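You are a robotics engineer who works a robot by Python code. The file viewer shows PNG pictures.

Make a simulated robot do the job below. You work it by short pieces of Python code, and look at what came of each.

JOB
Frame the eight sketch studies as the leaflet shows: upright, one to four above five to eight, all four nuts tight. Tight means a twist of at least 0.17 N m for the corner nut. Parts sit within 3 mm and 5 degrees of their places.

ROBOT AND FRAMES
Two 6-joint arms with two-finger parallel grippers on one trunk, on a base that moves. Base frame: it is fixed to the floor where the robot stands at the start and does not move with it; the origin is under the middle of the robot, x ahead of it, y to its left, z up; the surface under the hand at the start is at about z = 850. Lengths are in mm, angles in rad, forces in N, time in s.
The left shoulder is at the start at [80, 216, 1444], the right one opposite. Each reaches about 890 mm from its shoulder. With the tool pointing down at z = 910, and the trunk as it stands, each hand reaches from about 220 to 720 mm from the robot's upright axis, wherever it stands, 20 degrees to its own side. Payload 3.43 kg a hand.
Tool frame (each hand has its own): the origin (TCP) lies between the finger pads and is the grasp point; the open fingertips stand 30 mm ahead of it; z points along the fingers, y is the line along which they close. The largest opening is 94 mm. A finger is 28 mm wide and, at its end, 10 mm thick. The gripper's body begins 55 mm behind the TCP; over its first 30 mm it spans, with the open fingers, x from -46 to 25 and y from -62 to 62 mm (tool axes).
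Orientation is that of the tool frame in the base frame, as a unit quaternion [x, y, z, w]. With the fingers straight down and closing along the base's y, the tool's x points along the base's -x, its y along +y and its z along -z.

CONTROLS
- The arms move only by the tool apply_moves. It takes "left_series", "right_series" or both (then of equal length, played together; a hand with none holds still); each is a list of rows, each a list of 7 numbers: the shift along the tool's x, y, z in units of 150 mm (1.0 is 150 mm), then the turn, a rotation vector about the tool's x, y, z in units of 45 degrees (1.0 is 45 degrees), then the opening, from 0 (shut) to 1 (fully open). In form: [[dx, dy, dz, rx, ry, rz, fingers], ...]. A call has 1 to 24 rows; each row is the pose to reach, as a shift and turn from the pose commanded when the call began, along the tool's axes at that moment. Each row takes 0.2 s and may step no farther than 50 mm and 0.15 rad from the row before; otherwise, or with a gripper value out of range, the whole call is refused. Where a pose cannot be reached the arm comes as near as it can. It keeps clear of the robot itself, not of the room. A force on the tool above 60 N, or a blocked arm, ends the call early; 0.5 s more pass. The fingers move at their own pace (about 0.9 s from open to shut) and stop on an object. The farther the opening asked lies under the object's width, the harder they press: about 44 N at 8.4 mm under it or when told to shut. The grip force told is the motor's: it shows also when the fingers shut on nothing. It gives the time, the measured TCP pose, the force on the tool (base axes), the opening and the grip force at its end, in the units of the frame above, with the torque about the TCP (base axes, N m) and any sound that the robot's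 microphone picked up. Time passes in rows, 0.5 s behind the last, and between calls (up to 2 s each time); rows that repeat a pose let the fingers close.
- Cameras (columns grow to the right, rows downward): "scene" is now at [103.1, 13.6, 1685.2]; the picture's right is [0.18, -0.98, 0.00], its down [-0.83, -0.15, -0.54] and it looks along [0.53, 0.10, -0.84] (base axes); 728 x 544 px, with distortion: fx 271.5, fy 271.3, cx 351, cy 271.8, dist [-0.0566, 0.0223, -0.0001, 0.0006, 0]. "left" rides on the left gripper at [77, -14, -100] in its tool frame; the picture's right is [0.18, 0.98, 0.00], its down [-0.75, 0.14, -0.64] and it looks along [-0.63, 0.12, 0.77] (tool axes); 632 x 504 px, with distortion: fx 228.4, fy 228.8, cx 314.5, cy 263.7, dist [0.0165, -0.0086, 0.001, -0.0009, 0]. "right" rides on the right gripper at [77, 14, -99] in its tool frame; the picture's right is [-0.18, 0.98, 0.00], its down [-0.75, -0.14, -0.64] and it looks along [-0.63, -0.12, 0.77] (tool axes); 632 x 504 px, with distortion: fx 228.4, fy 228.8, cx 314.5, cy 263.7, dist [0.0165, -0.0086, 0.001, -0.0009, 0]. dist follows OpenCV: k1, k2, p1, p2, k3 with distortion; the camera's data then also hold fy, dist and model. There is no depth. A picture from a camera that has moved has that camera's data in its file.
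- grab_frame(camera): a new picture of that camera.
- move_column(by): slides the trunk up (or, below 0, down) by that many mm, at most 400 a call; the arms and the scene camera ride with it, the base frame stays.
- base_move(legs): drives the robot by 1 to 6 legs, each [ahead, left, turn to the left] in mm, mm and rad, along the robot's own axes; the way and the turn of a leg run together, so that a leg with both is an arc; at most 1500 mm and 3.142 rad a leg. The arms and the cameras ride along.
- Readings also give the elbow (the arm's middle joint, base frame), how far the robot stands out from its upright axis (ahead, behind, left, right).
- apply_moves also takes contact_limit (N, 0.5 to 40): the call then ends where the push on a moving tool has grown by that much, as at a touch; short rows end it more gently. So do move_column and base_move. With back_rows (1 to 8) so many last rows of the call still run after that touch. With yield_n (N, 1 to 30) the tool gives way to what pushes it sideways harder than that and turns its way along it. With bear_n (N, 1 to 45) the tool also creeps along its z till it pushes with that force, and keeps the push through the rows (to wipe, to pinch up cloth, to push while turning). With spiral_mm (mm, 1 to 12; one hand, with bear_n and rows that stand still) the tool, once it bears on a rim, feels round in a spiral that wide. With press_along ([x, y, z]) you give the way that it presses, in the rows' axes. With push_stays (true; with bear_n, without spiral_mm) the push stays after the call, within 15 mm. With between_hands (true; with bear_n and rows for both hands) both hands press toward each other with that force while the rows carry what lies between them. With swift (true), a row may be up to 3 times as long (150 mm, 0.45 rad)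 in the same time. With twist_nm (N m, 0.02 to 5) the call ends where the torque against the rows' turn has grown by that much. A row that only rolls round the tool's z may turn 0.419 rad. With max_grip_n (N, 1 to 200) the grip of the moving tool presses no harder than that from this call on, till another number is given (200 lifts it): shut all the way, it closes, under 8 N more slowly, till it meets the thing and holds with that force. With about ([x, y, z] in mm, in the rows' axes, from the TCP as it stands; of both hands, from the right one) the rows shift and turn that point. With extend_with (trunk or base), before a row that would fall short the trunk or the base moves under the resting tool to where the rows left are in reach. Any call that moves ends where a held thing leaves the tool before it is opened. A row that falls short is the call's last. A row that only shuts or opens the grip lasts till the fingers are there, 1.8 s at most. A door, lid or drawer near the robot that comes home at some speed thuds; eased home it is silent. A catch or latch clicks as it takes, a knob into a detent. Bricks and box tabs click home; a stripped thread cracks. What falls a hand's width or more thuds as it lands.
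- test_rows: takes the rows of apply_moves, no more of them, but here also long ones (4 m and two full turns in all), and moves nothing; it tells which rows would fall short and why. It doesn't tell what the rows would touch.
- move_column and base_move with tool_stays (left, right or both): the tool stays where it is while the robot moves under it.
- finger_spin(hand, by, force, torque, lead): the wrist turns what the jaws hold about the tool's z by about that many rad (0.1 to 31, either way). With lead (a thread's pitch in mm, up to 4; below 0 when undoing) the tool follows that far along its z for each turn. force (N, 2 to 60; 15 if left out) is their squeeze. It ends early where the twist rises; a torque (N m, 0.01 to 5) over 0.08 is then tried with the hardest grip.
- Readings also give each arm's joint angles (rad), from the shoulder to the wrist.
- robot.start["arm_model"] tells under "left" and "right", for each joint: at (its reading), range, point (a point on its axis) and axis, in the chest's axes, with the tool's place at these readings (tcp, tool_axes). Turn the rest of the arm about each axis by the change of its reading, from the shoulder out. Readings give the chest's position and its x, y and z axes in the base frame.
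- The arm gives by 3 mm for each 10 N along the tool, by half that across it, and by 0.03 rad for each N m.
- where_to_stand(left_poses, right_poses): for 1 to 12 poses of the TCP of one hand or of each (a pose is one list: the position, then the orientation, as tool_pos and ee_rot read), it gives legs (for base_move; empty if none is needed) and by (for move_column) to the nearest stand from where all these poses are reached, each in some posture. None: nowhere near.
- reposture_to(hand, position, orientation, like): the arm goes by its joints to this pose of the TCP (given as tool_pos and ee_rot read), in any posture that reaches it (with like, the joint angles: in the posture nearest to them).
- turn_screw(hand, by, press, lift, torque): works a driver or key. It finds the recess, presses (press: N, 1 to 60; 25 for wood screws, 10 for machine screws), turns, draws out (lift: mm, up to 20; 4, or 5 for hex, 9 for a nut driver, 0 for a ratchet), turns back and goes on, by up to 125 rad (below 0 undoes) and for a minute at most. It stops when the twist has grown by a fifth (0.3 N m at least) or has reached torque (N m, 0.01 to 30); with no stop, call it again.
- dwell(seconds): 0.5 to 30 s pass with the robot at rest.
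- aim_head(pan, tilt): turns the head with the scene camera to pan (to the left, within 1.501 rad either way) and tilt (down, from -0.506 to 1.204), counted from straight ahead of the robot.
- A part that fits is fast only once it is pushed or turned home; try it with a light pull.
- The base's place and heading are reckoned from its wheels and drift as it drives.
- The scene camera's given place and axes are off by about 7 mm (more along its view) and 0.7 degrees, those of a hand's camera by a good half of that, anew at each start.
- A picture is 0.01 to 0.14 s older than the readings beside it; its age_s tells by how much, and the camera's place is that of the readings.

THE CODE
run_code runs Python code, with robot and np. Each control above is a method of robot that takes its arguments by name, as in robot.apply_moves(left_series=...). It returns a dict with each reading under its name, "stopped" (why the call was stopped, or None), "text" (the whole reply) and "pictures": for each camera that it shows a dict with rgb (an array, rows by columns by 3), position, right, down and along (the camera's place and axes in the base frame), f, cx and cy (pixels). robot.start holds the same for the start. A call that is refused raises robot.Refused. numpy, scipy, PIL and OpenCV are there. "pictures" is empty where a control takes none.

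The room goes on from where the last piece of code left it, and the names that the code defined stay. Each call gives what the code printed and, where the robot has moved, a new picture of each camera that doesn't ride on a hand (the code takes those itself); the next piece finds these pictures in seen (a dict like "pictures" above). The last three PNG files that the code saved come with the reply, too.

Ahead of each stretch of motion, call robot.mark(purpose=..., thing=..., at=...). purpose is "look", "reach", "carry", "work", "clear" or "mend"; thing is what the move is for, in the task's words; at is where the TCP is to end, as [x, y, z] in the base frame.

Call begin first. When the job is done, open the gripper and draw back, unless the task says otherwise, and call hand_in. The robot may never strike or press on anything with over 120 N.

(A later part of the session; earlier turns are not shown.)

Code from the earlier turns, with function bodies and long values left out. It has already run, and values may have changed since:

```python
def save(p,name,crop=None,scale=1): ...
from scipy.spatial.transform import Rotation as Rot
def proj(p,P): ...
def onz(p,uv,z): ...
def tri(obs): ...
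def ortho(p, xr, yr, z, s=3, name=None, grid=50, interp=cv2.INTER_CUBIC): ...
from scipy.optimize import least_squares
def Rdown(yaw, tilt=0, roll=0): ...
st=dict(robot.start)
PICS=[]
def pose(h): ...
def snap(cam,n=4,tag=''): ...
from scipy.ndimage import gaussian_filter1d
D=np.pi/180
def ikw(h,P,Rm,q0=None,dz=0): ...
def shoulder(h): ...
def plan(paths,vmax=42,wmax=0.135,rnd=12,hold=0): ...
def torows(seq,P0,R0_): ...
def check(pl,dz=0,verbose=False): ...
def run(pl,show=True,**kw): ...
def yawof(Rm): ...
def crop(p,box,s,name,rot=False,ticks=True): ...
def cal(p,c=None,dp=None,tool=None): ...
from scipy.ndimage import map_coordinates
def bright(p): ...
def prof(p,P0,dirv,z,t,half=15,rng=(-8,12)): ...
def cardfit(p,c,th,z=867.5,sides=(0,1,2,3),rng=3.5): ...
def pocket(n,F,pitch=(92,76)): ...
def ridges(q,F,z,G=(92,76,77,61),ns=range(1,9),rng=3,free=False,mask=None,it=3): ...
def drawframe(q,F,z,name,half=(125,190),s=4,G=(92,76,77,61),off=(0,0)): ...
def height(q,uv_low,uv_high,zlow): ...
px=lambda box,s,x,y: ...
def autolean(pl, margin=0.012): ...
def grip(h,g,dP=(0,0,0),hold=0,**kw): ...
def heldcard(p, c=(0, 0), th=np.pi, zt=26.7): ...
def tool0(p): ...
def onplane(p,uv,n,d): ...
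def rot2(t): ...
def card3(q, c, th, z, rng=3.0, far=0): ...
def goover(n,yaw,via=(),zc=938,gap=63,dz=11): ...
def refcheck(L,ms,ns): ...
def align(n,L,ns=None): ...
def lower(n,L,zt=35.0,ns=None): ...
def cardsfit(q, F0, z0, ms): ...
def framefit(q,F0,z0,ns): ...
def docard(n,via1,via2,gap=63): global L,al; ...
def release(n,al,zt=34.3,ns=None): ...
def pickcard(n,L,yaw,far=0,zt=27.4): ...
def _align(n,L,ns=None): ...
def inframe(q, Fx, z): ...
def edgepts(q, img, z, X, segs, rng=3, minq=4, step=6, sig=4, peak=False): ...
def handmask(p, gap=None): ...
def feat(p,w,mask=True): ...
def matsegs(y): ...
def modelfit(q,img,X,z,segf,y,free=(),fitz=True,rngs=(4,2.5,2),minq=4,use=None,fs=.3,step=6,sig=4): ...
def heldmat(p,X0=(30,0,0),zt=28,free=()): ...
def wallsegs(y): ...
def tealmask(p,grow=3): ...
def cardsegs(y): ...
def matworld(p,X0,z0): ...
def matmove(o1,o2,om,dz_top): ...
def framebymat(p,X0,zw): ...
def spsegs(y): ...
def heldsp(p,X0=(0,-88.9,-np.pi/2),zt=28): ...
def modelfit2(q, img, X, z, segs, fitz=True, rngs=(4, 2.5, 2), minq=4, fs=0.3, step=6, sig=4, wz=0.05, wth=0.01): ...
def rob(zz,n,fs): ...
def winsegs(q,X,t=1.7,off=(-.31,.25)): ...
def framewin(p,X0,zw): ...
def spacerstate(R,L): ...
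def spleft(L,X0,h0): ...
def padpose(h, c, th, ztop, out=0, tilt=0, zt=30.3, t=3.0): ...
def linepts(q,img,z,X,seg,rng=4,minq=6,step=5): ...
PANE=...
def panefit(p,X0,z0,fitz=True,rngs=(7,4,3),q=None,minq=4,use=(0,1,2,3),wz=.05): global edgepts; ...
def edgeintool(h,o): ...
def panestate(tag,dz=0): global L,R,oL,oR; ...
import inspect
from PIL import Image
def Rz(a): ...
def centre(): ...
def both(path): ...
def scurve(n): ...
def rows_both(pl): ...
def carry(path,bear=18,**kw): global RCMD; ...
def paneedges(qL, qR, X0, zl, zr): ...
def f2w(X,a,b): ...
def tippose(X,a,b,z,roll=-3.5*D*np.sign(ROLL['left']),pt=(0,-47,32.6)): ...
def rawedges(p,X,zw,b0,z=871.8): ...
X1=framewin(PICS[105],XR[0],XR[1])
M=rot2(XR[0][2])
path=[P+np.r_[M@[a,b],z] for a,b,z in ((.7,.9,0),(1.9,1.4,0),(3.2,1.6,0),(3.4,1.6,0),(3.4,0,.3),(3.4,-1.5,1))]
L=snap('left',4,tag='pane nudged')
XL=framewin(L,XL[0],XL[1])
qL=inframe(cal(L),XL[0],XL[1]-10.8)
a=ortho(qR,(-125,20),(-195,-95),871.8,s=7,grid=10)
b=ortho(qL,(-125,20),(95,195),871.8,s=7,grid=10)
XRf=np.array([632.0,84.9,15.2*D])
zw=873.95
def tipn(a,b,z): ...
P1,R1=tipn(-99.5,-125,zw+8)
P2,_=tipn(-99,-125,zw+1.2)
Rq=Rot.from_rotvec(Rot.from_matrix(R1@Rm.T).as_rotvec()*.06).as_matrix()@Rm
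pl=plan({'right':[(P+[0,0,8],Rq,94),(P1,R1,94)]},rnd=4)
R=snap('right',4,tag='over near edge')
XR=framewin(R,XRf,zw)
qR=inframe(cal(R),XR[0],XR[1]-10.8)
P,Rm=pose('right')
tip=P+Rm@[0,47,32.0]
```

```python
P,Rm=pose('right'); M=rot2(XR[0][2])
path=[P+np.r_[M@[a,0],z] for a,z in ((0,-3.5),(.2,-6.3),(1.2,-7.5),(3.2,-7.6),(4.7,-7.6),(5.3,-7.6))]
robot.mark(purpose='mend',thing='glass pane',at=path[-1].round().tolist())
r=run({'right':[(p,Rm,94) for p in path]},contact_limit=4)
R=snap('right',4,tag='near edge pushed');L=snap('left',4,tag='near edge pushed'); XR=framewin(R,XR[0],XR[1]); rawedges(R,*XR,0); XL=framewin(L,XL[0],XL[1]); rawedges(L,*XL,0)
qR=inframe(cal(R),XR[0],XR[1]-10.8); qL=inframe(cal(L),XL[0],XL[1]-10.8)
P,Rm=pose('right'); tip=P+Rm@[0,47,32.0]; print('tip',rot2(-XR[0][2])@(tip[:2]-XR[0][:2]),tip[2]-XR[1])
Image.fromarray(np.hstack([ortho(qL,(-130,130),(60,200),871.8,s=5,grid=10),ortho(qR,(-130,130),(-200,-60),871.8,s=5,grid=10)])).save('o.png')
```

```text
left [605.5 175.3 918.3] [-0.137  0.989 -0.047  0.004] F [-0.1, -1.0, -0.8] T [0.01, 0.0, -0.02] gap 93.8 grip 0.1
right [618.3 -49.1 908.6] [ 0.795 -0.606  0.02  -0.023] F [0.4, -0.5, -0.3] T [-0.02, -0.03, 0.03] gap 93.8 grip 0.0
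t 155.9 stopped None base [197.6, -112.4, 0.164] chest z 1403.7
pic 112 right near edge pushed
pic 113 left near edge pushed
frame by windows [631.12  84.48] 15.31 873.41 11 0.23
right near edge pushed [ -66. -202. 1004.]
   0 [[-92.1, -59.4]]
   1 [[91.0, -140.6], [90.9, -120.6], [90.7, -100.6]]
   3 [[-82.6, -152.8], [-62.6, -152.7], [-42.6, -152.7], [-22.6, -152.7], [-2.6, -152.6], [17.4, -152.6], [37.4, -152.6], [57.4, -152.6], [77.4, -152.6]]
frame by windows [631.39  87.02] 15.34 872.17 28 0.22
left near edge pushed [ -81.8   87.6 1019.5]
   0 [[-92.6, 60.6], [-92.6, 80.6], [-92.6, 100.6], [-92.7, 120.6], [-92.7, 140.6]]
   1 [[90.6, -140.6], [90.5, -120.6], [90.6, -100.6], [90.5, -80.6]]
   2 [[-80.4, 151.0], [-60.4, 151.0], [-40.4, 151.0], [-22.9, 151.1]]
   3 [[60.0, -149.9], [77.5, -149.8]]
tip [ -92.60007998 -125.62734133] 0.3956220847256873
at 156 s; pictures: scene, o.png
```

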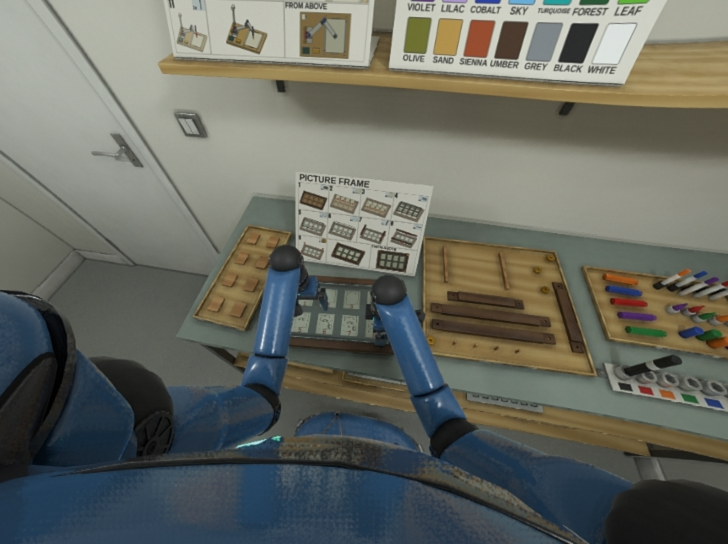

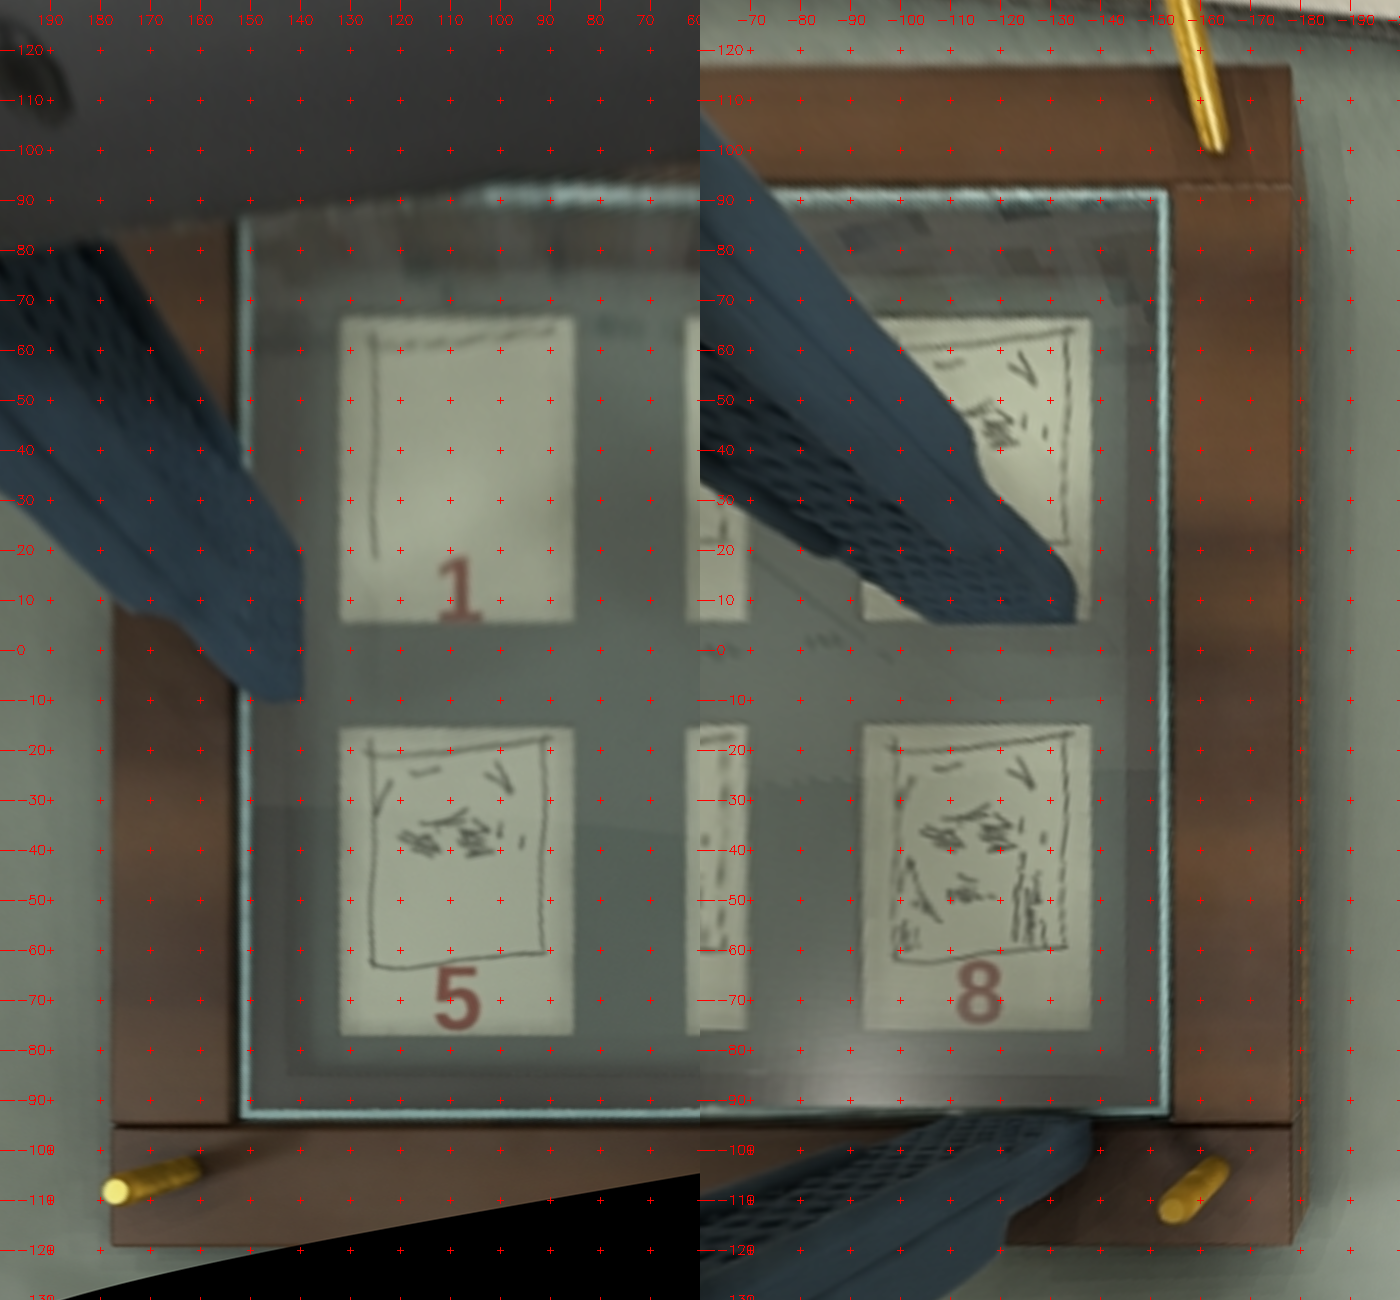

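```python
FW=np.array([631.6,85.0,15.27*D]); ZW=873.9
def tst(h,name,P,yaw,dzs=(0,-15,-30,-45),tilt=0):
    out=[]
    for dz in dzs:
        q0=np.array(st[h+'_joint angles']); 
        best=None
        for q6 in (0,-1.3,1.5):
            q0[6]=q6; q,e=ikw(h,P,Rdown(yaw,tilt),q0,dz)
            if best is None or e<best[1]-.01: best=(q,e)
        q,e=best; out.append((dz,round(e,1),round(q[3],2),round(q[5],2)))
    print(name,np.round(P),out)
th=FW[2]
for z in (891,940):
    tst('right','A',np.r_[827,-352,z],101*D); tst('right','B',np.r_[843,-587,z],12*D)
    tst('right','L1',np.r_[np.array([779,-358])+72*np.array([.187,-.982]),z],101*D); tst('right','L2',np.r_[np.array([725,-370])+72*np.array([.187,-.982]),z],101*D)
for z in (907,940):
    tst('right','shortR',np.r_[f2w(FW,-12,-162.6),z],th); tst('right','shortL',np.r_[f2w(FW,-12,162.6),z],th)
    tst('right','longN',np.r_[f2w(FW,-103.4,-72),z],th+np.pi/2); tst('right','longF',np.r_[f2w(FW,103.4,-72),z],th+np.pi/2)
for z in (920,940,960): tst('left','park',np.r_[f2w(FW,-30,305),z],th)
print(shoulder('left'),shoulder('right'))
S=snap('scene',4,'pane seated'); crop(S,(410,220,610,390),6,'s.png')
```

```text
A [ 827 -352  891] [(0, np.float64(0.0), np.float64(1.2), np.float64(-1.68)), (-15, np.float64(0.0), np.float64(1.25), np.float64(-1.72)), (-30, np.float64(0.0), np.float64(1.29), np.float64(-1.77)), (-45, np.float64(0.0), np.float64(1.33), np.float64(-1.81))]
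B [ 843 -587  891] [(0, np.float64(0.0), np.float64(0.55), np.float64(-1.39)), (-15, np.float64(0.0), np.float64(0.66), np.float64(-1.47)), (-30, np.float64(0.0), np.float64(0.74), np.float64(-1.53)), (-45, np.float64(0.0), np.float64(0.8), np.float64(-1.59))]
L1 [ 792. -429.  891.] [(0, np.float64(0.0), np.float64(1.31), np.float64(-1.72)), (-15, np.float64(0.0), np.float64(1.36), np.float64(-1.77)), (-30, np.float64(0.0), np.float64(1.4), np.float64(-1.81)), (-45, np.float64(0.0), np.float64(1.43), np.float64(-1.85))]
L2 [ 738. -441.  891.] [(0, np.float64(0.0), np.float64(1.53), np.float64(-1.79)), (-15, np.float64(0.0), np.float64(1.57), np.float64(-1.83)), (-30, np.float64(0.0), np.float64(1.6), np.float64(-1.88)), (-45, np.float64(0.0), np.float64(1.64), np.float64(-1.92))]
A [ 827 -352  940] [(0, np.float64(0.0), np.float64(1.34), np.float64(-1.83)), (-15, np.float64(0.0), np.float64(1.38), np.float64(-1.87)), (-30, np.float64(0.0), np.float64(1.41), np.float64(-1.91)), (-45, np.float64(0.0), np.float64(1.44), np.float64(-1.95))]
B [ 843 -587  940] [(0, np.float64(0.0), np.float64(0.82), np.float64(-1.6)), (-15, np.float64(0.0), np.float64(0.87), np.float64(-1.65)), (-30, np.float64(0.0), np.float64(0.92), np.float64(-1.7)), (-45, np.float64(0.0), np.float64(0.97), np.float64(-1.74))]
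L1 [ 792. -429.  940.] [(0, np.float64(0.0), np.float64(1.44), np.float64(-1.87)), (-15, np.float64(0.0), np.float64(1.48), np.float64(-1.91)), (-30, np.float64(0.0), np.float64(1.51), np.float64(-1.95)), (-45, np.float64(0.0), np.float64(1.54), np.float64(-1.99))]
L2 [ 738. -441.  940.] [(0, np.float64(0.0), np.float64(1.65), np.float64(-1.93)), (-15, np.float64(0.0), np.float64(1.68), np.float64(-1.98)), (-30, np.float64(3.0), np.float64(1.71), np.float64(-2.01)), (-45, np.float64(11.7), np.float64(1.75), np.float64(-2.01))]
shortR [663. -75. 907.] [(0, np.float64(0.0), np.float64(1.66), np.float64(-1.86)), (-15, np.float64(0.0), np.float64(1.69), np.float64(-1.91)), (-30, np.float64(0.0), np.float64(1.73), np.float64(-1.95)), (-45, np.float64(0.0), np.float64(1.76), np.float64(-1.99))]
shortL [577. 239. 907.] [(0, np.float64(0.0), np.float64(0.49), np.float64(-1.38)), (-15, np.float64(0.0), np.float64(0.6), np.float64(-1.47)), (-30, np.float64(0.0), np.float64(0.69), np.float64(-1.53)), (-45, np.float64(0.0), np.float64(0.75), np.float64(-1.59))]
longN [551. -12. 907.] [(0, np.float64(0.0), np.float64(1.8), np.float64(-1.89)), (-15, np.float64(0.0), np.float64(1.83), np.float64(-1.94)), (-30, np.float64(0.0), np.float64(1.87), np.float64(-1.98)), (-45, np.float64(4.3), np.float64(1.9), np.float64(-2.01))]
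longF [750.  43. 907.] [(0, np.float64(0.0), np.float64(0.97), np.float64(-1.61)), (-15, np.float64(0.0), np.float64(1.02), np.float64(-1.66)), (-30, np.float64(0.0), np.float64(1.07), np.float64(-1.71)), (-45, np.float64(0.0), np.float64(1.11), np.float64(-1.75))]
shortR [663. -75. 940.] [(0, np.float64(0.0), np.float64(1.73), np.float64(-1.96)), (-15, np.float64(0.0), np.float64(1.77), np.float64(-2.0)), (-30, np.float64(8.1), np.float64(1.81), np.float64(-2.01)), (-45, np.float64(16.7), np.float64(1.84), np.float64(-2.01))]
shortL [577. 239. 940.] [(0, np.float64(0.0), np.float64(0.7), np.float64(-1.54)), (-15, np.float64(0.0), np.float64(0.77), np.float64(-1.6)), (-30, np.float64(0.0), np.float64(0.82), np.float64(-1.65)), (-45, np.float64(0.0), np.float64(0.87), np.float64(-1.7))]
longN [551. -12. 940.] [(0, np.float64(0.0), np.float64(1.87), np.float64(-1.99)), (-15, np.float64(6.1), np.float64(1.91), np.float64(-2.01)), (-30, np.float64(14.6), np.float64(1.95), np.float64(-2.01)), (-45, np.float64(22.9), np.float64(1.99), np.float64(-2.01))]
longF [750.  43. 940.] [(0, np.float64(0.0), np.float64(1.08), np.float64(-1.72)), (-15, np.float64(0.0), np.float64(1.12), np.float64(-1.76)), (-30, np.float64(0.0), np.float64(1.16), np.float64(-1.81)), (-45, np.float64(0.0), np.float64(1.19), np.float64(-1.85))]
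park [522. 371. 920.] [(0, np.float64(0.0), np.float64(1.84), np.float64(-1.93)), (-15, np.float64(0.0), np.float64(1.87), np.float64(-1.98)), (-30, np.float64(3.5), np.float64(1.91), np.float64(-2.01)), (-45, np.float64(12.1), np.float64(1.95), np.float64(-2.01))]
park [522. 371. 940.] [(0, np.float64(0.0), np.float64(1.88), np.float64(-2.0)), (-15, np.float64(6.4), np.float64(1.92), np.float64(-2.01)), (-30, np.float64(14.9), np.float64(1.96), np.float64(-2.01)), (-45, np.float64(23.3), np.float64(2.0), np.float64(-2.01))]
park [522. 371. 960.] [(0, np.float64(9.2), np.float64(1.94), np.float64(-2.01)), (-15, np.float64(17.7), np.float64(1.98), np.float64(-2.01)), (-30, np.float64(26.0), np.float64(2.02), np.float64(-2.01)), (-45, np.float64(34.3), np.float64(2.06), np.float64(-2.01))]
[ 240.32277  114.01531 1403.69203] [ 309.8052  -311.63466 1403.69203]
pic 114 scene pane seated
at 156 s; pictures: s.png
```

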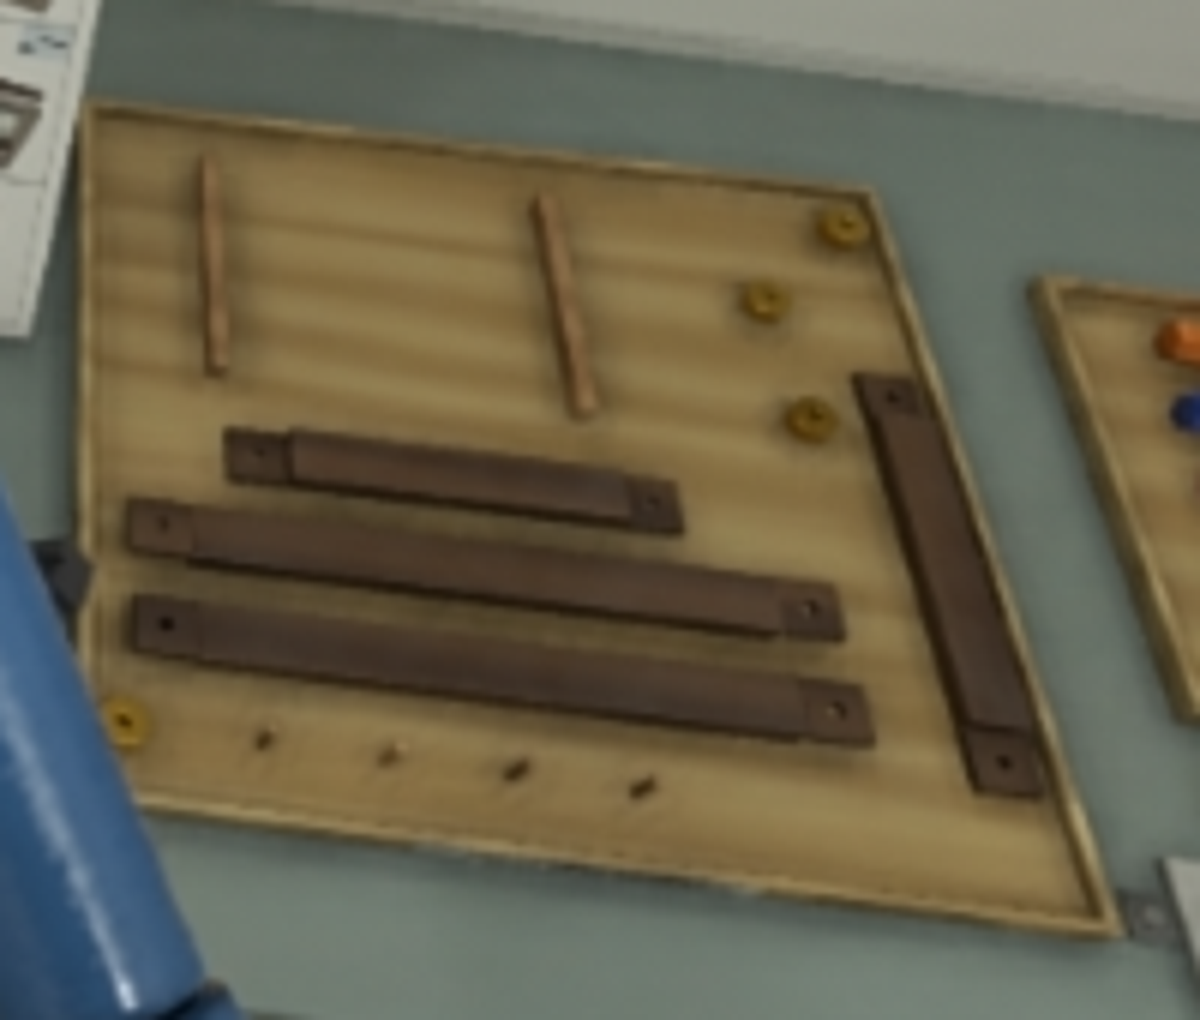

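```python
STUD={'NL':(-103.4,162.6),'FL':(103.4,162.6),'NR':(-103.4,-162.6),'FR':(103.4,-162.6)}
def view(h,P,Rm,pts):
    p=dict(L if h=='left' else R); q=cal(p,tool=(np.array(P,float),Rm)); return proj(q,np.array(pts,float))
pts=[np.r_[f2w(FW,*STUD[k]),z] for k in ('NL','FL') for z in (874,910)]
for a,b,z,yw,tl in ((-50,305,925,15,0),(-50,305,925,5,0),(-30,305,935,5,0),(-30,305,935,-5,0),(-10,305,940,-5,0),(-10,305,940,-15,0),(-60,305,925,15,0),(-40,300,930,10,0)):
    P=np.r_[f2w(FW,a,b),z]; q,e=ikw('left',P,Rdown(yw*D,tl*D)); print((a,b,z,yw),round(e,1),round(q[5],2),view('left',P,Rdown(yw*D,tl*D),pts).round().tolist())
# rails seen earlier from the right hand
ortho(cal(PICS[101-1]),(640,900),(-560,-150),868,s=3,grid=50,name='o.png');
```

```text
(-50, 305, 925, 15) 0.0 -1.96 [[59.0, 85.0], [-12.0, 92.0], [159.0, 323.0], [139.0, 354.0]]
(-50, 305, 925, 5) 0.0 -1.96 [[67.0, 136.0], [6.0, 154.0], [190.0, 337.0], [176.0, 367.0]]
(-30, 305, 935, 5) 0.0 -1.98 [[58.0, 93.0], [-7.0, 101.0], [188.0, 319.0], [173.0, 348.0]]
(-30, 305, 935, -5) 0.0 -1.98 [[70.0, 143.0], [14.0, 160.0], [216.0, 330.0], [205.0, 359.0]]
(-10, 305, 940, -5) 0.0 -1.98 [[49.0, 105.0], [-13.0, 116.0], [210.0, 317.0], [197.0, 345.0]]
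(-10, 305, 940, -15) 0.0 -1.98 [[65.0, 155.0], [13.0, 174.0], [235.0, 326.0], [226.0, 354.0]]
(-60, 305, 925, 15) 0.0 -1.96 [[68.0, 107.0], [1.0, 119.0], [161.0, 328.0], [142.0, 359.0]]
(-40, 300, 930, 10) 0.0 -1.97 [[68.0, 89.0], [2.0, 96.0], [179.0, 321.0], [162.0, 352.0]]
at 156 s; pictures: o.png
```

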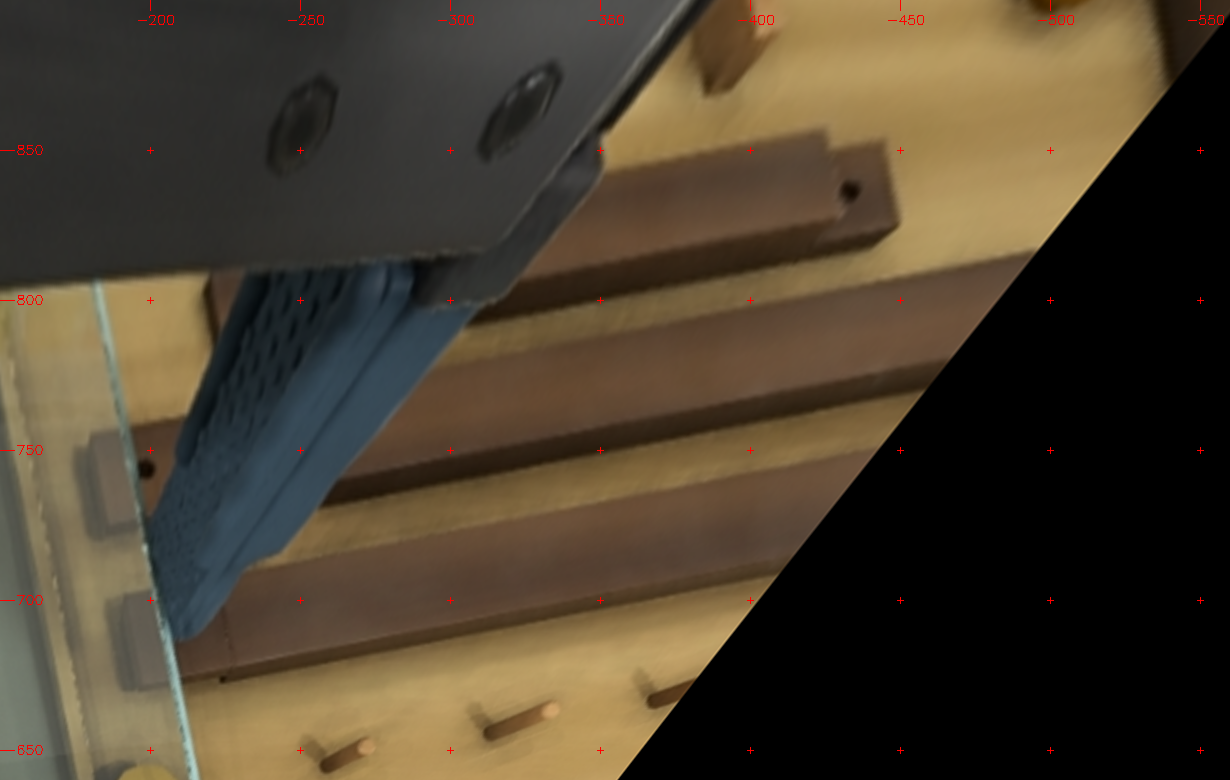

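```python
yawA=100.9*D; cA=np.array([824.5,-340.]); gA=cA-13*np.array([np.cos(yawA),np.sin(yawA)])
Pr,Rr=pose('right'); Pl,Rl=pose('left')
Ppark=np.r_[f2w(FW,10,325),940]
pl=plan({'right':[(Pr+[0,0,31],Rr,94),(np.r_[gA,942],Rdown(yawA),44)],'left':[(Pl+[0,0,18],Rl,94),(Ppark,Rdown(15*D),94)]},rnd=8)
check(pl)
for P,Rm,g in pl['right'][:4]: print(P.round(0),g)
robot.mark(purpose='reach',thing='short rail',at=[*gA.round().tolist(),892])
r=run(pl)
R=snap('right',4,tag='over rail A'); save(R,'r.png',scale=2)
ortho(cal(R),(720,900),(-480,-200),870,s=5,grid=20,name='o.png');
```

```text
right 11 rows; max ik err 0.0 at 9 qmin [-0.56  0.13  0.    1.34 -0.03 -1.94 -1.84] qmax [ 0.24  0.49  0.    1.85  0.   -1.83 -1.13] maxstep 0.1
left 11 rows; max ik err 0.0 at 4 qmin [ 0.06  0.07  0.    1.73  0.   -2.   -0.48] qmax [ 0.58  0.23  0.    1.91  0.1  -1.96  0.09] maxstep 0.07
[618. -49. 928.] 94
[636. -74. 940.] 44
[ 658. -107.  940.] 44
[ 681. -141.  940.] 44
left [554.9 401.9 939.3] [-0.131  0.991 -0.001  0.   ] F [-0.1, 0.0, 0.1] T [-0.02, 0.02, -0.01] gap 93.8 grip 0.1
right [ 827.8 -352.   941.8] [ 0.772 -0.636 -0.001 -0.002] F [0.2, 0.6, -0.3] T [0.01, 0.02, -0.02] gap 43.7 grip 0.0
t 158.6 stopped None base [197.6, -112.4, 0.164] chest z 1403.7
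pic 115 right over rail A
at 159 s; pictures: scene, r.png, o.png
```

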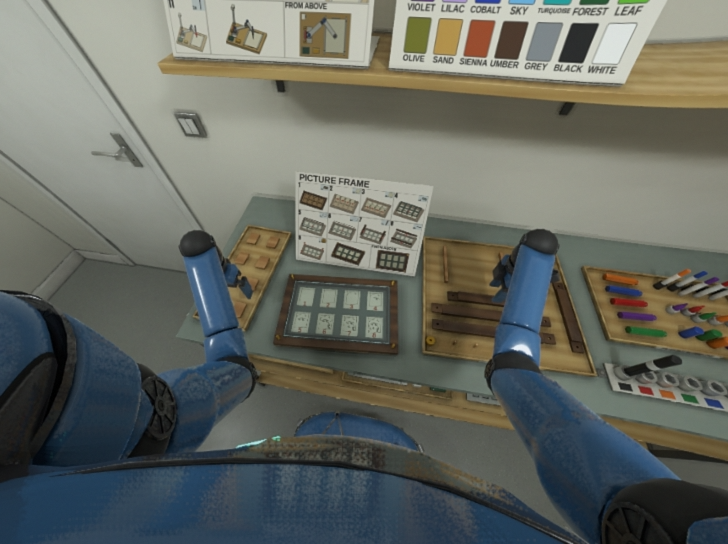

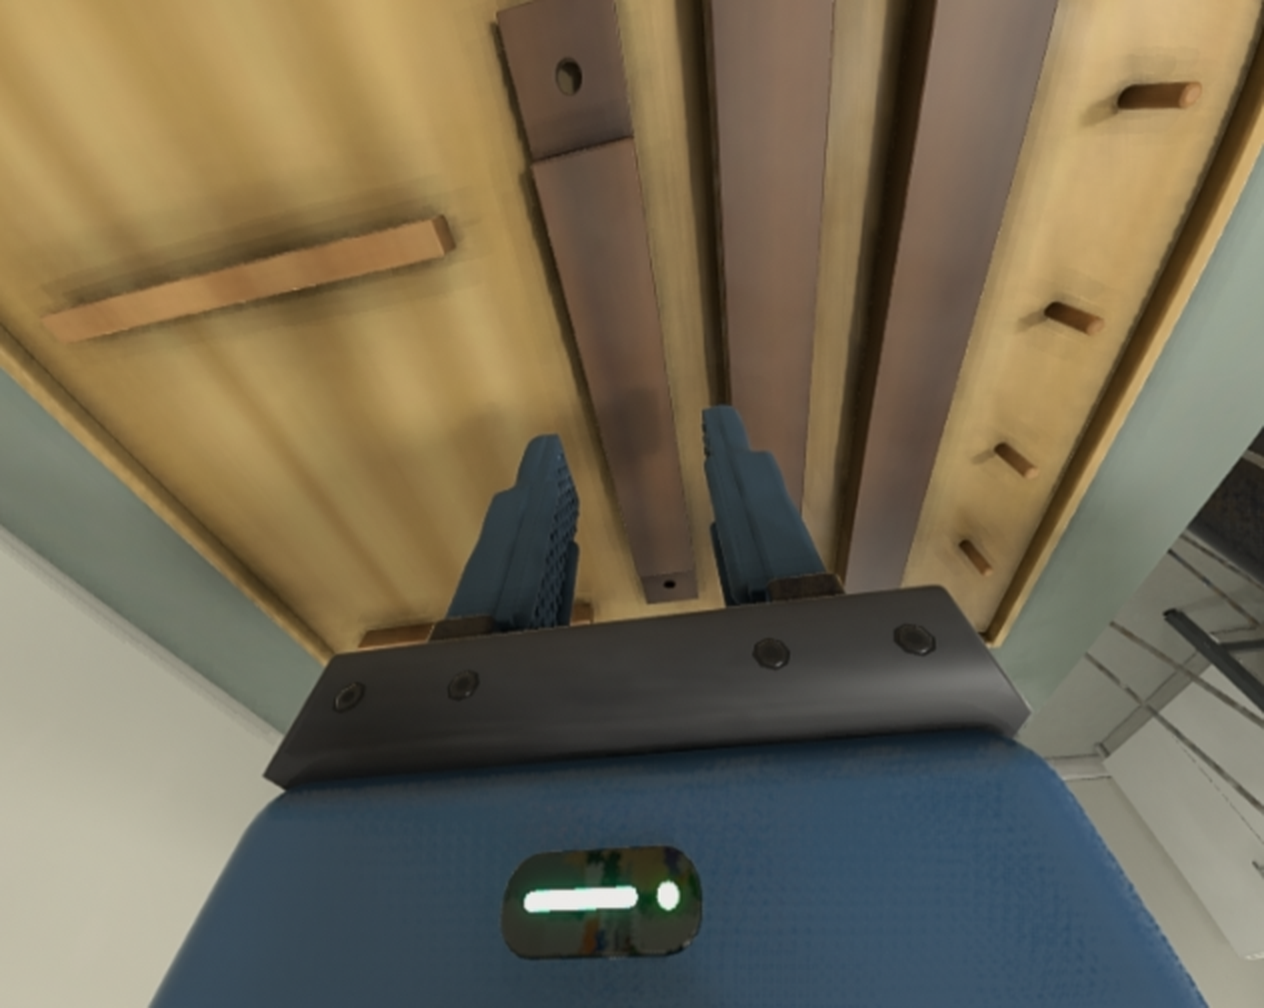

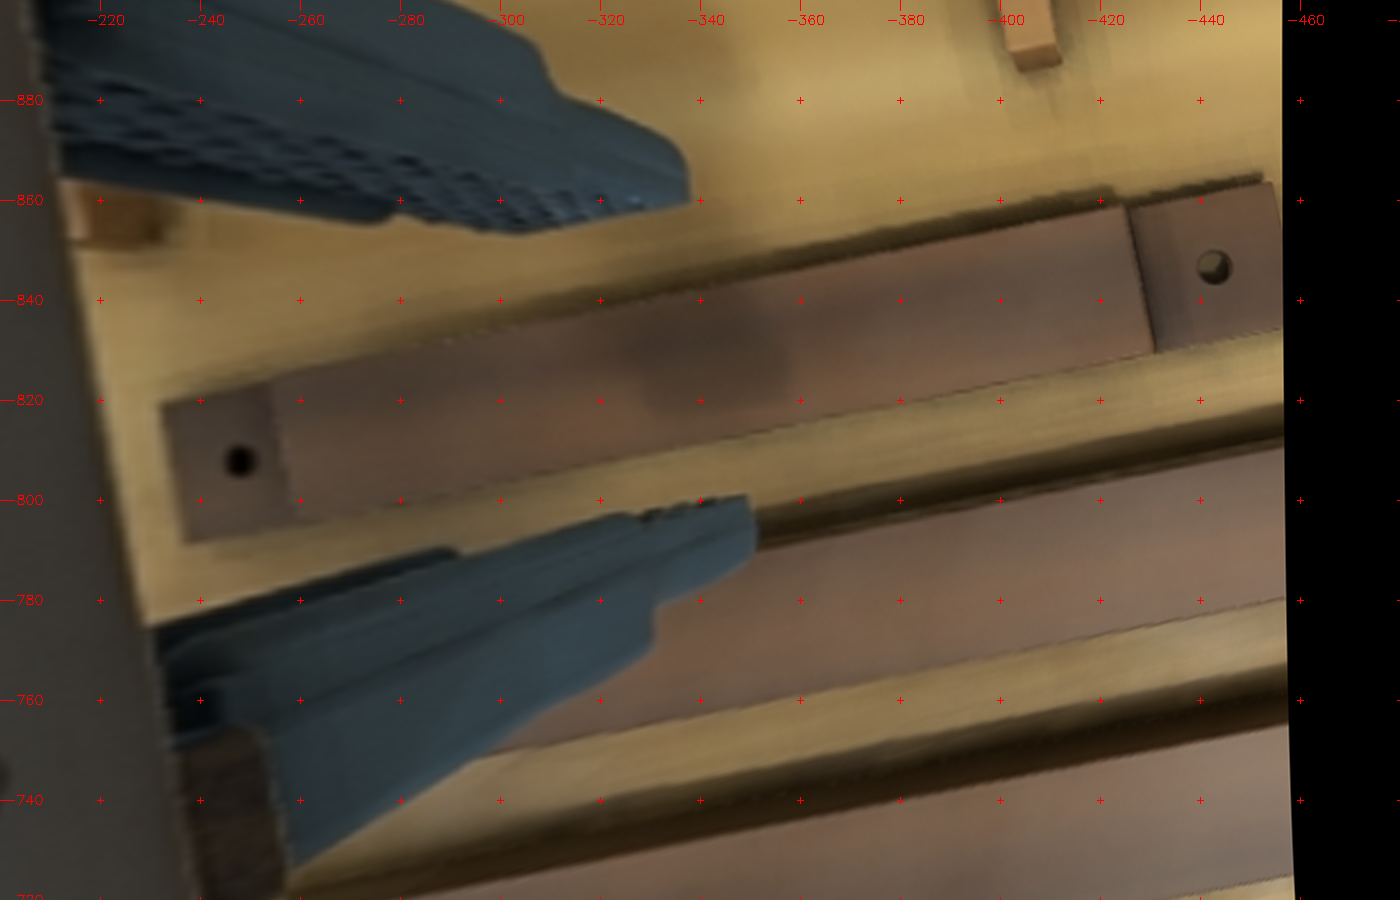

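```python
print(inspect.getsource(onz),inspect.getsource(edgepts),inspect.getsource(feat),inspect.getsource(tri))
def circfit(q,img,c,z,r0,sign=1,rng=1.6,arc=None,show=False):
    # circle on a level plane, from the steepest step along rays; sign>0: brighter outside
    c=np.array(c,float)
    for it in range(3):
        pts=[]
        for a in np.arange(0,360,10)*D:
            if arc is not None and np.cos(a-arc[0])<np.cos(arc[1]): continue
            d=np.arange(r0-rng-1,r0+rng+1,.05); v=0
            for o in (-.06,0,.06):
                uv=proj(q,np.c_[c+d[:,None]*[np.cos(a+o),np.sin(a+o)],np.full(len(d),z)]); v=v+map_coordinates(img,[uv[:,1],uv[:,0]],order=3,mode='nearest')/3
            g=gaussian_filter1d(v,5,order=1,mode='nearest'); g=g*sign if sign else abs(g); j=np.where(abs(d-r0)<=rng,g,-9).argmax()
            pts.append([*(c+d[j]*np.array([np.cos(a),np.sin(a)])),g[j]])
        pts=np.array(pts); w=np.clip(pts[:,2]/np.median(pts[:,2]),0,1)
        s=least_squares(lambda v:np.r_[w*(np.linalg.norm(pts[:,:2]-v[:2],axis=1)-v[2]),(v[2]-r0)*(.05 if arc is None else 10)],np.r_[c,r0],loss='soft_l1',f_scale=.15); c=s.x[:2]
    return s.x,float(np.median(abs(s.fun)))
q=cal(R); img=feat(R,(.5,.3,.2))
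for z in (858,860,862,864):
    h1=circfit(q,img,onz(q,(284.3,38.3),z)[:2],z,3.3); h2=circfit(q,img,onz(q,(335,292),z)[:2],z,3.3)
    d=h2[0][:2]-h1[0][:2]; print(z,h1,h2,np.linalg.norm(d),np.arctan2(d[1],d[0])/D)
```

```text
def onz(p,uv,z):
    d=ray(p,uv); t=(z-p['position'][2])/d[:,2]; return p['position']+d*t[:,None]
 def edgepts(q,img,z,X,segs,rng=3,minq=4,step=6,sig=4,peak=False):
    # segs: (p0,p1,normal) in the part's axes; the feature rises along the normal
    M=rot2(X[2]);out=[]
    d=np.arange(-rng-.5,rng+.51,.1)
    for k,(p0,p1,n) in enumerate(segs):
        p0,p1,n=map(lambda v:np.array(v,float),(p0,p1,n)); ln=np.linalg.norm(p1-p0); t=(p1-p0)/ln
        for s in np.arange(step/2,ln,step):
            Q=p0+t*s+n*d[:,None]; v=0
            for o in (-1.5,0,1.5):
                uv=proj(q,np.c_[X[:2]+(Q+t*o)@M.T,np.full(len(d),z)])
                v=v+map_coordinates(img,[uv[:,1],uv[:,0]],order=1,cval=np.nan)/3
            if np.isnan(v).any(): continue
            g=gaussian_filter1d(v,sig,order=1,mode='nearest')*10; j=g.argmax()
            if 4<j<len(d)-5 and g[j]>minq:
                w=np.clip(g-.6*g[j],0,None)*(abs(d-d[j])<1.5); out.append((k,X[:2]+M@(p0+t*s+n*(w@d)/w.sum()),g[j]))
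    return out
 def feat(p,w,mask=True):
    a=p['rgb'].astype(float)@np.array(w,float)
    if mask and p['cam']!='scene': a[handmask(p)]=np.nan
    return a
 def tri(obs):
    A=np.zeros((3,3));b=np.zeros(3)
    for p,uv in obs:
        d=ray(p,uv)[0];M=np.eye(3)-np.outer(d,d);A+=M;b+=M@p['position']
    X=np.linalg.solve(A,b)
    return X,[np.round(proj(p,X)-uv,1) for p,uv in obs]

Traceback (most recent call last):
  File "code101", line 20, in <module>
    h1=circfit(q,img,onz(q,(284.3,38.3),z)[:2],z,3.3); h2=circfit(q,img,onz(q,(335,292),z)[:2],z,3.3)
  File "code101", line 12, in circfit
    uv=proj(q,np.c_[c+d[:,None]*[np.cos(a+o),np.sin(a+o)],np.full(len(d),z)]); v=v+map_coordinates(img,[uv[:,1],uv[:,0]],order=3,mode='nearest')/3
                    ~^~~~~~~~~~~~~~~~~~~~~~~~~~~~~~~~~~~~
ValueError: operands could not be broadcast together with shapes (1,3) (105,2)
at 159 s; pictures: none, as the robot has not moved
```

```python
img=feat(R,(.5,.3,.2),mask=False)
for z in (858,860,862,864):
    h1=circfit(q,img,onz(q,(284.3,38.3),z)[0,:2],z,3.3); h2=circfit(q,img,onz(q,(335,292),z)[0,:2],z,3.3)
    d=h2[0][:2]-h1[0][:2]; print(z,h1[0].round(2),round(h1[1],2),h2[0].round(2),round(h2[1],2),np.linalg.norm(d).round(2),(np.arctan2(d[1],d[0])/D).round(2))
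def partview(q,X,z0=0):
    # picture in a part's own axes (x along the part), heights from z0
    M=np.eye(3);M[:2,:2]=rot2(-X[2]); r=dict(q); r['position']=M@(q['position']-np.r_[X[:2],z0])
    for k in ('right','down','along'): r[k]=M@q[k]
    return r
h1=circfit(q,img,onz(q,(284.3,38.3),862)[0,:2],862,3.3)[0]; h2=circfit(q,img,onz(q,(335,292),862)[0,:2],862,3.3)[0]
d=h2[:2]-h1[:2]; XA=np.r_[(h1[:2]+h2[:2])/2,np.arctan2(d[1],d[0])]; qa=partview(q,XA,862); print(XA,qa['position'])
Image.fromarray(np.hstack([ortho(qa,(-125,-45),(-25,25),0,s=12,grid=10),ortho(qa,(45,125),(-25,25),0,s=12,grid=10)])).save('o.png')
```

```text
858 [ 847.89 -443.64    3.78] 0.06 [ 806.18 -235.08    3.2 ] 0.05 212.68 101.31
860 [ 847.7  -443.49    3.74] 0.05 [ 806.45 -237.23    3.16] 0.07 210.34 101.31
862 [ 847.5  -443.35    3.69] 0.05 [ 806.71 -239.4     3.14] 0.07 207.99 101.31
864 [ 847.3  -443.2     3.65] 0.05 [ 806.97 -241.55    3.09] 0.06 205.64 101.31
[ 827.10285659 -341.37410587    1.76819642] [-87.82285261  14.51208333 177.15519033]
at 159 s; pictures: o.png
```

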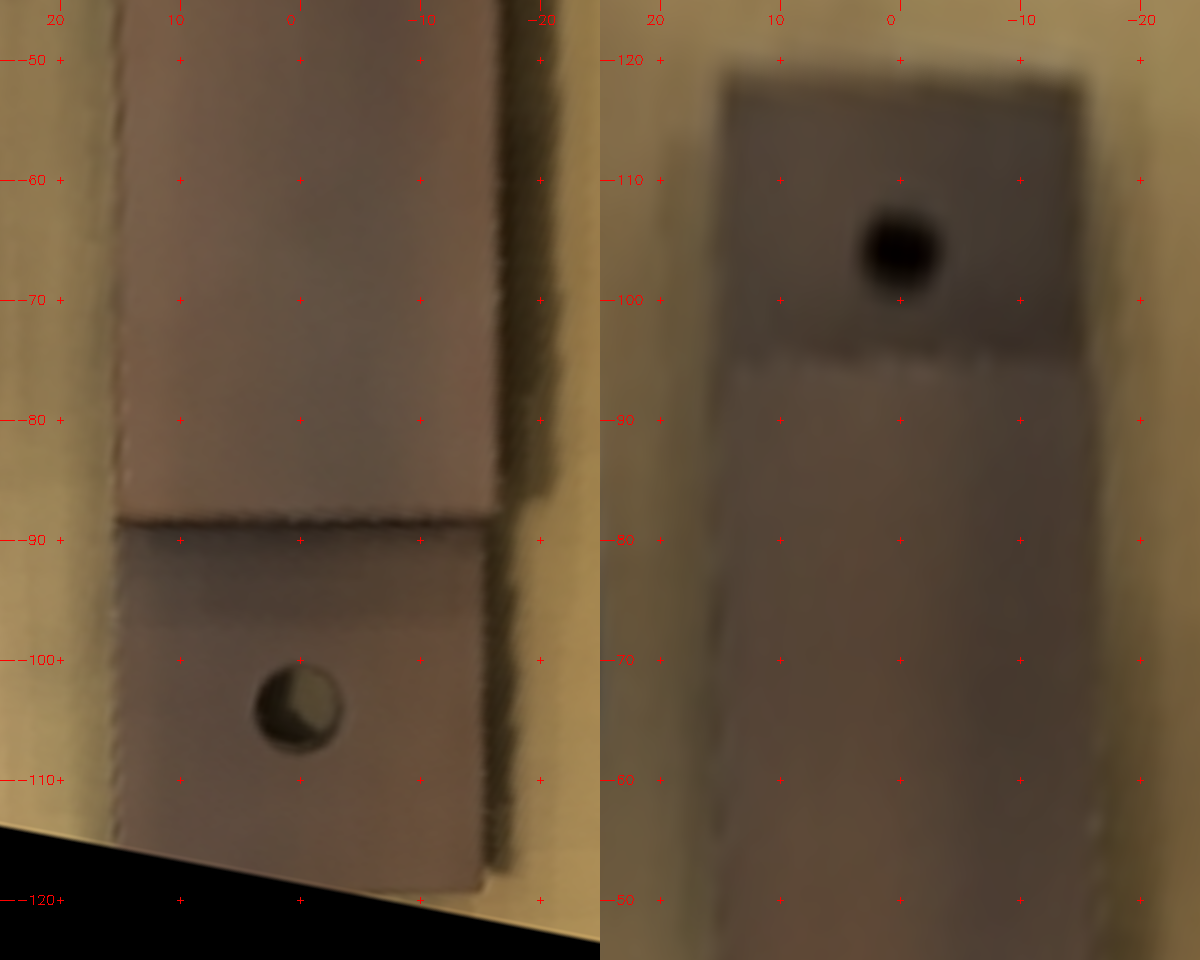

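```python
XA=np.array([827.15,-341.9,101.31*D])
g=np.r_[f2w(XA,-15,0),891.2]; Rg=Rdown(XA[2])
P,Rm=pose('right')
robot.mark(purpose='reach',thing='short rail',at=g.round().tolist())
r=run({'right':[(g+[0,0,26],Rg,44),(g+[0,0,7],Rg,44),(g,Rg,44),(g,Rg,22)]})
R=snap('right',4,tag='rail A gripped'); save(R,'r.png',scale=2)
```

```text
left [555.7 403.  939.6] [-0.132  0.991 -0.002  0.001] F [0.0, 0.3, 0.0] T [-0.03, 0.04, 0.0] gap 93.8 grip 0.1
right [ 833.8 -355.4  902.7] [ 0.773 -0.634  0.008 -0.009] F [5.1, 2.1, 16.7] T [0.16, -0.44, -0.02] gap 22.6 grip 3.9
t 160.0 stopped None base [197.8, -112.4, 0.164] chest z 1404.1
pic 116 right rail A gripped
at 160 s; pictures: scene, r.png
```

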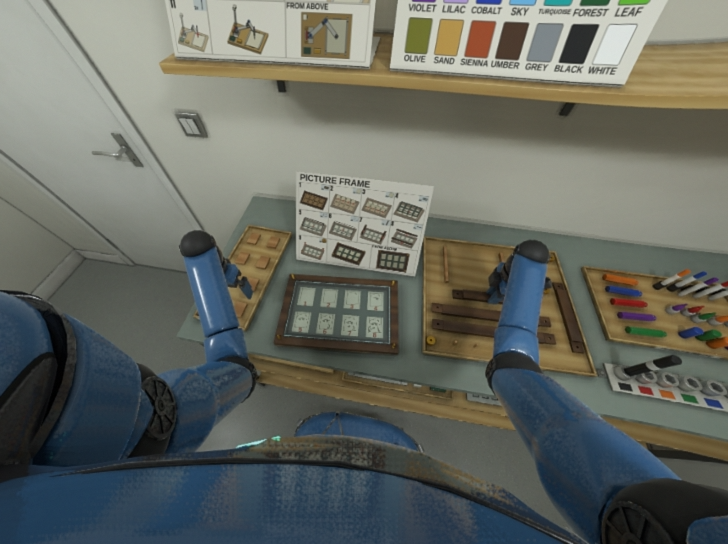

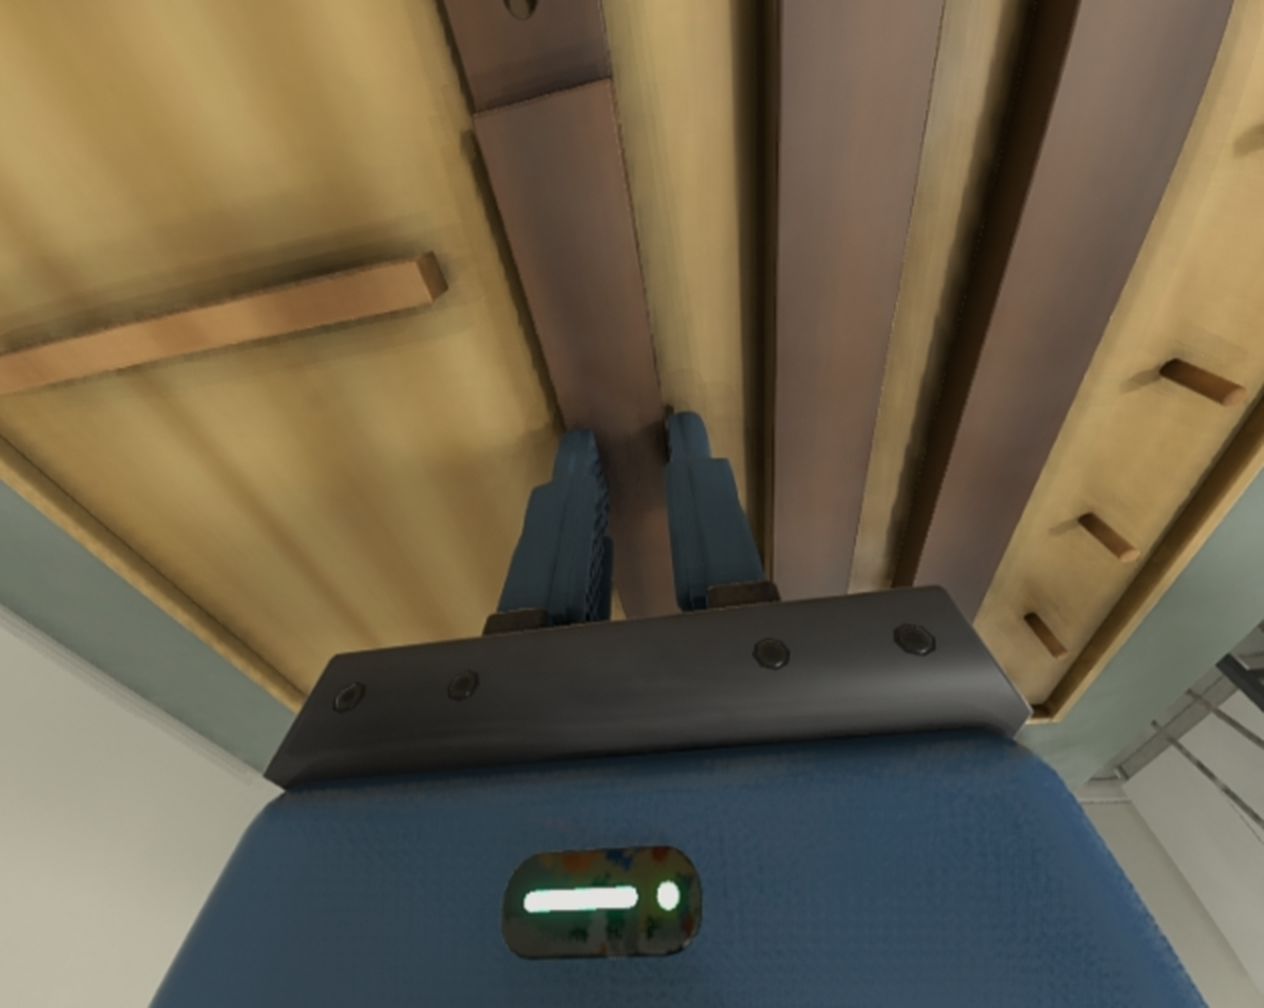

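```python
print(r['text'])
q=cal(R); qa=partview(q,XA,863); print(qa['position'])
qb=partview(cal(PICS[115]),XA,863)
Image.fromarray(np.hstack([ortho(qb,(-130,60),(-75,75),6,s=4.5,grid=20),ortho(qa,(-130,60),(-75,75),6,s=4.5,grid=20)])).save('o.png')
print(g, PICS[115]['tool'][0]); print(torows([(g+[0,0,26],Rg,44),(g+[0,0,7],Rg,44),(g,Rg,44),(g,Rg,22)],*PICS[115]['tool']))
```

```text
time: 160.0
left_tool_pos: [555.7, 403.0, 939.6]
left_ee_rot: [-0.132, 0.991, -0.002, 0.001]
left_wrist_force: [0.0, 0.3, 0.0]
left_ft_torque: [-0.03, 0.04, 0.0]
left_finger_gap: 93.8
left_grip_force: 0.1
left_joint angles: [0.578, 0.23, 0.0, 1.724, 0.0, -1.958, -0.475]
left_elbow: [327.2, 194.3, 1057.6]
right_tool_pos: [833.8, -355.4, 902.7]
right_ee_rot: [0.773, -0.634, 0.008, -0.009]
right_wrist_force: [5.1, 2.1, 16.7]
right_ft_torque: [0.16, -0.44, -0.02]
right_finger_gap: 22.6
right_grip_force: 3.9
right_joint angles: [0.25, 0.489, 0.0, 1.211, 0.005, -1.677, -1.852]
right_elbow: [509.9, -329.9, 1101.7]
right joints allow a turn about the tool's z of: [4.712, -1.047]
trunk travel left (down, up): [-735.0, 105.0]
robot x, y, heading: [197.8, -112.4, 0.164]
stands out: [638.0, 334.0, 513.0, 448.0]
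chest position: [193.8, -111.7, 1404.1]
chest axes: [[0.9869, 0.1615, 0.0011], [-0.1615, 0.9869, -0.0012], [-0.0013, 0.001, 1.0]]
head pan, tilt: [0.185, 1.002]
stops so far: 1
[-91.37229402  11.07236405 137.13619936]
[ 830.09175936 -356.60870667  891.2       ] [ 827.8 -352.   941.8]
[[0.03375078997481091, -0.00881777935042123, 0.16387973698281597, -0.0023236035289444555, 0.00519692644833132, -0.006127279615525728, 0.46808510638297873], [0.034268352290421175, -0.008587864192606104, 0.2905451375968516, -0.0023236035289444555, 0.00519692644833132, -0.006127279615525728, 0.46808510638297873], [0.03445903314354075, -0.008503158608147899, 0.33721133782307516, -0.0023236035289444555, 0.00519692644833132, -0.006127279615525728, 0.46808510638297873], [0.03445903314354075, -0.008503158608147899, 0.33721133782307516, -0.0023236035289444555, 0.00519692644833132, -0.006127279615525728, 0.23404255319148937]]
at 160 s; pictures: o.png
```

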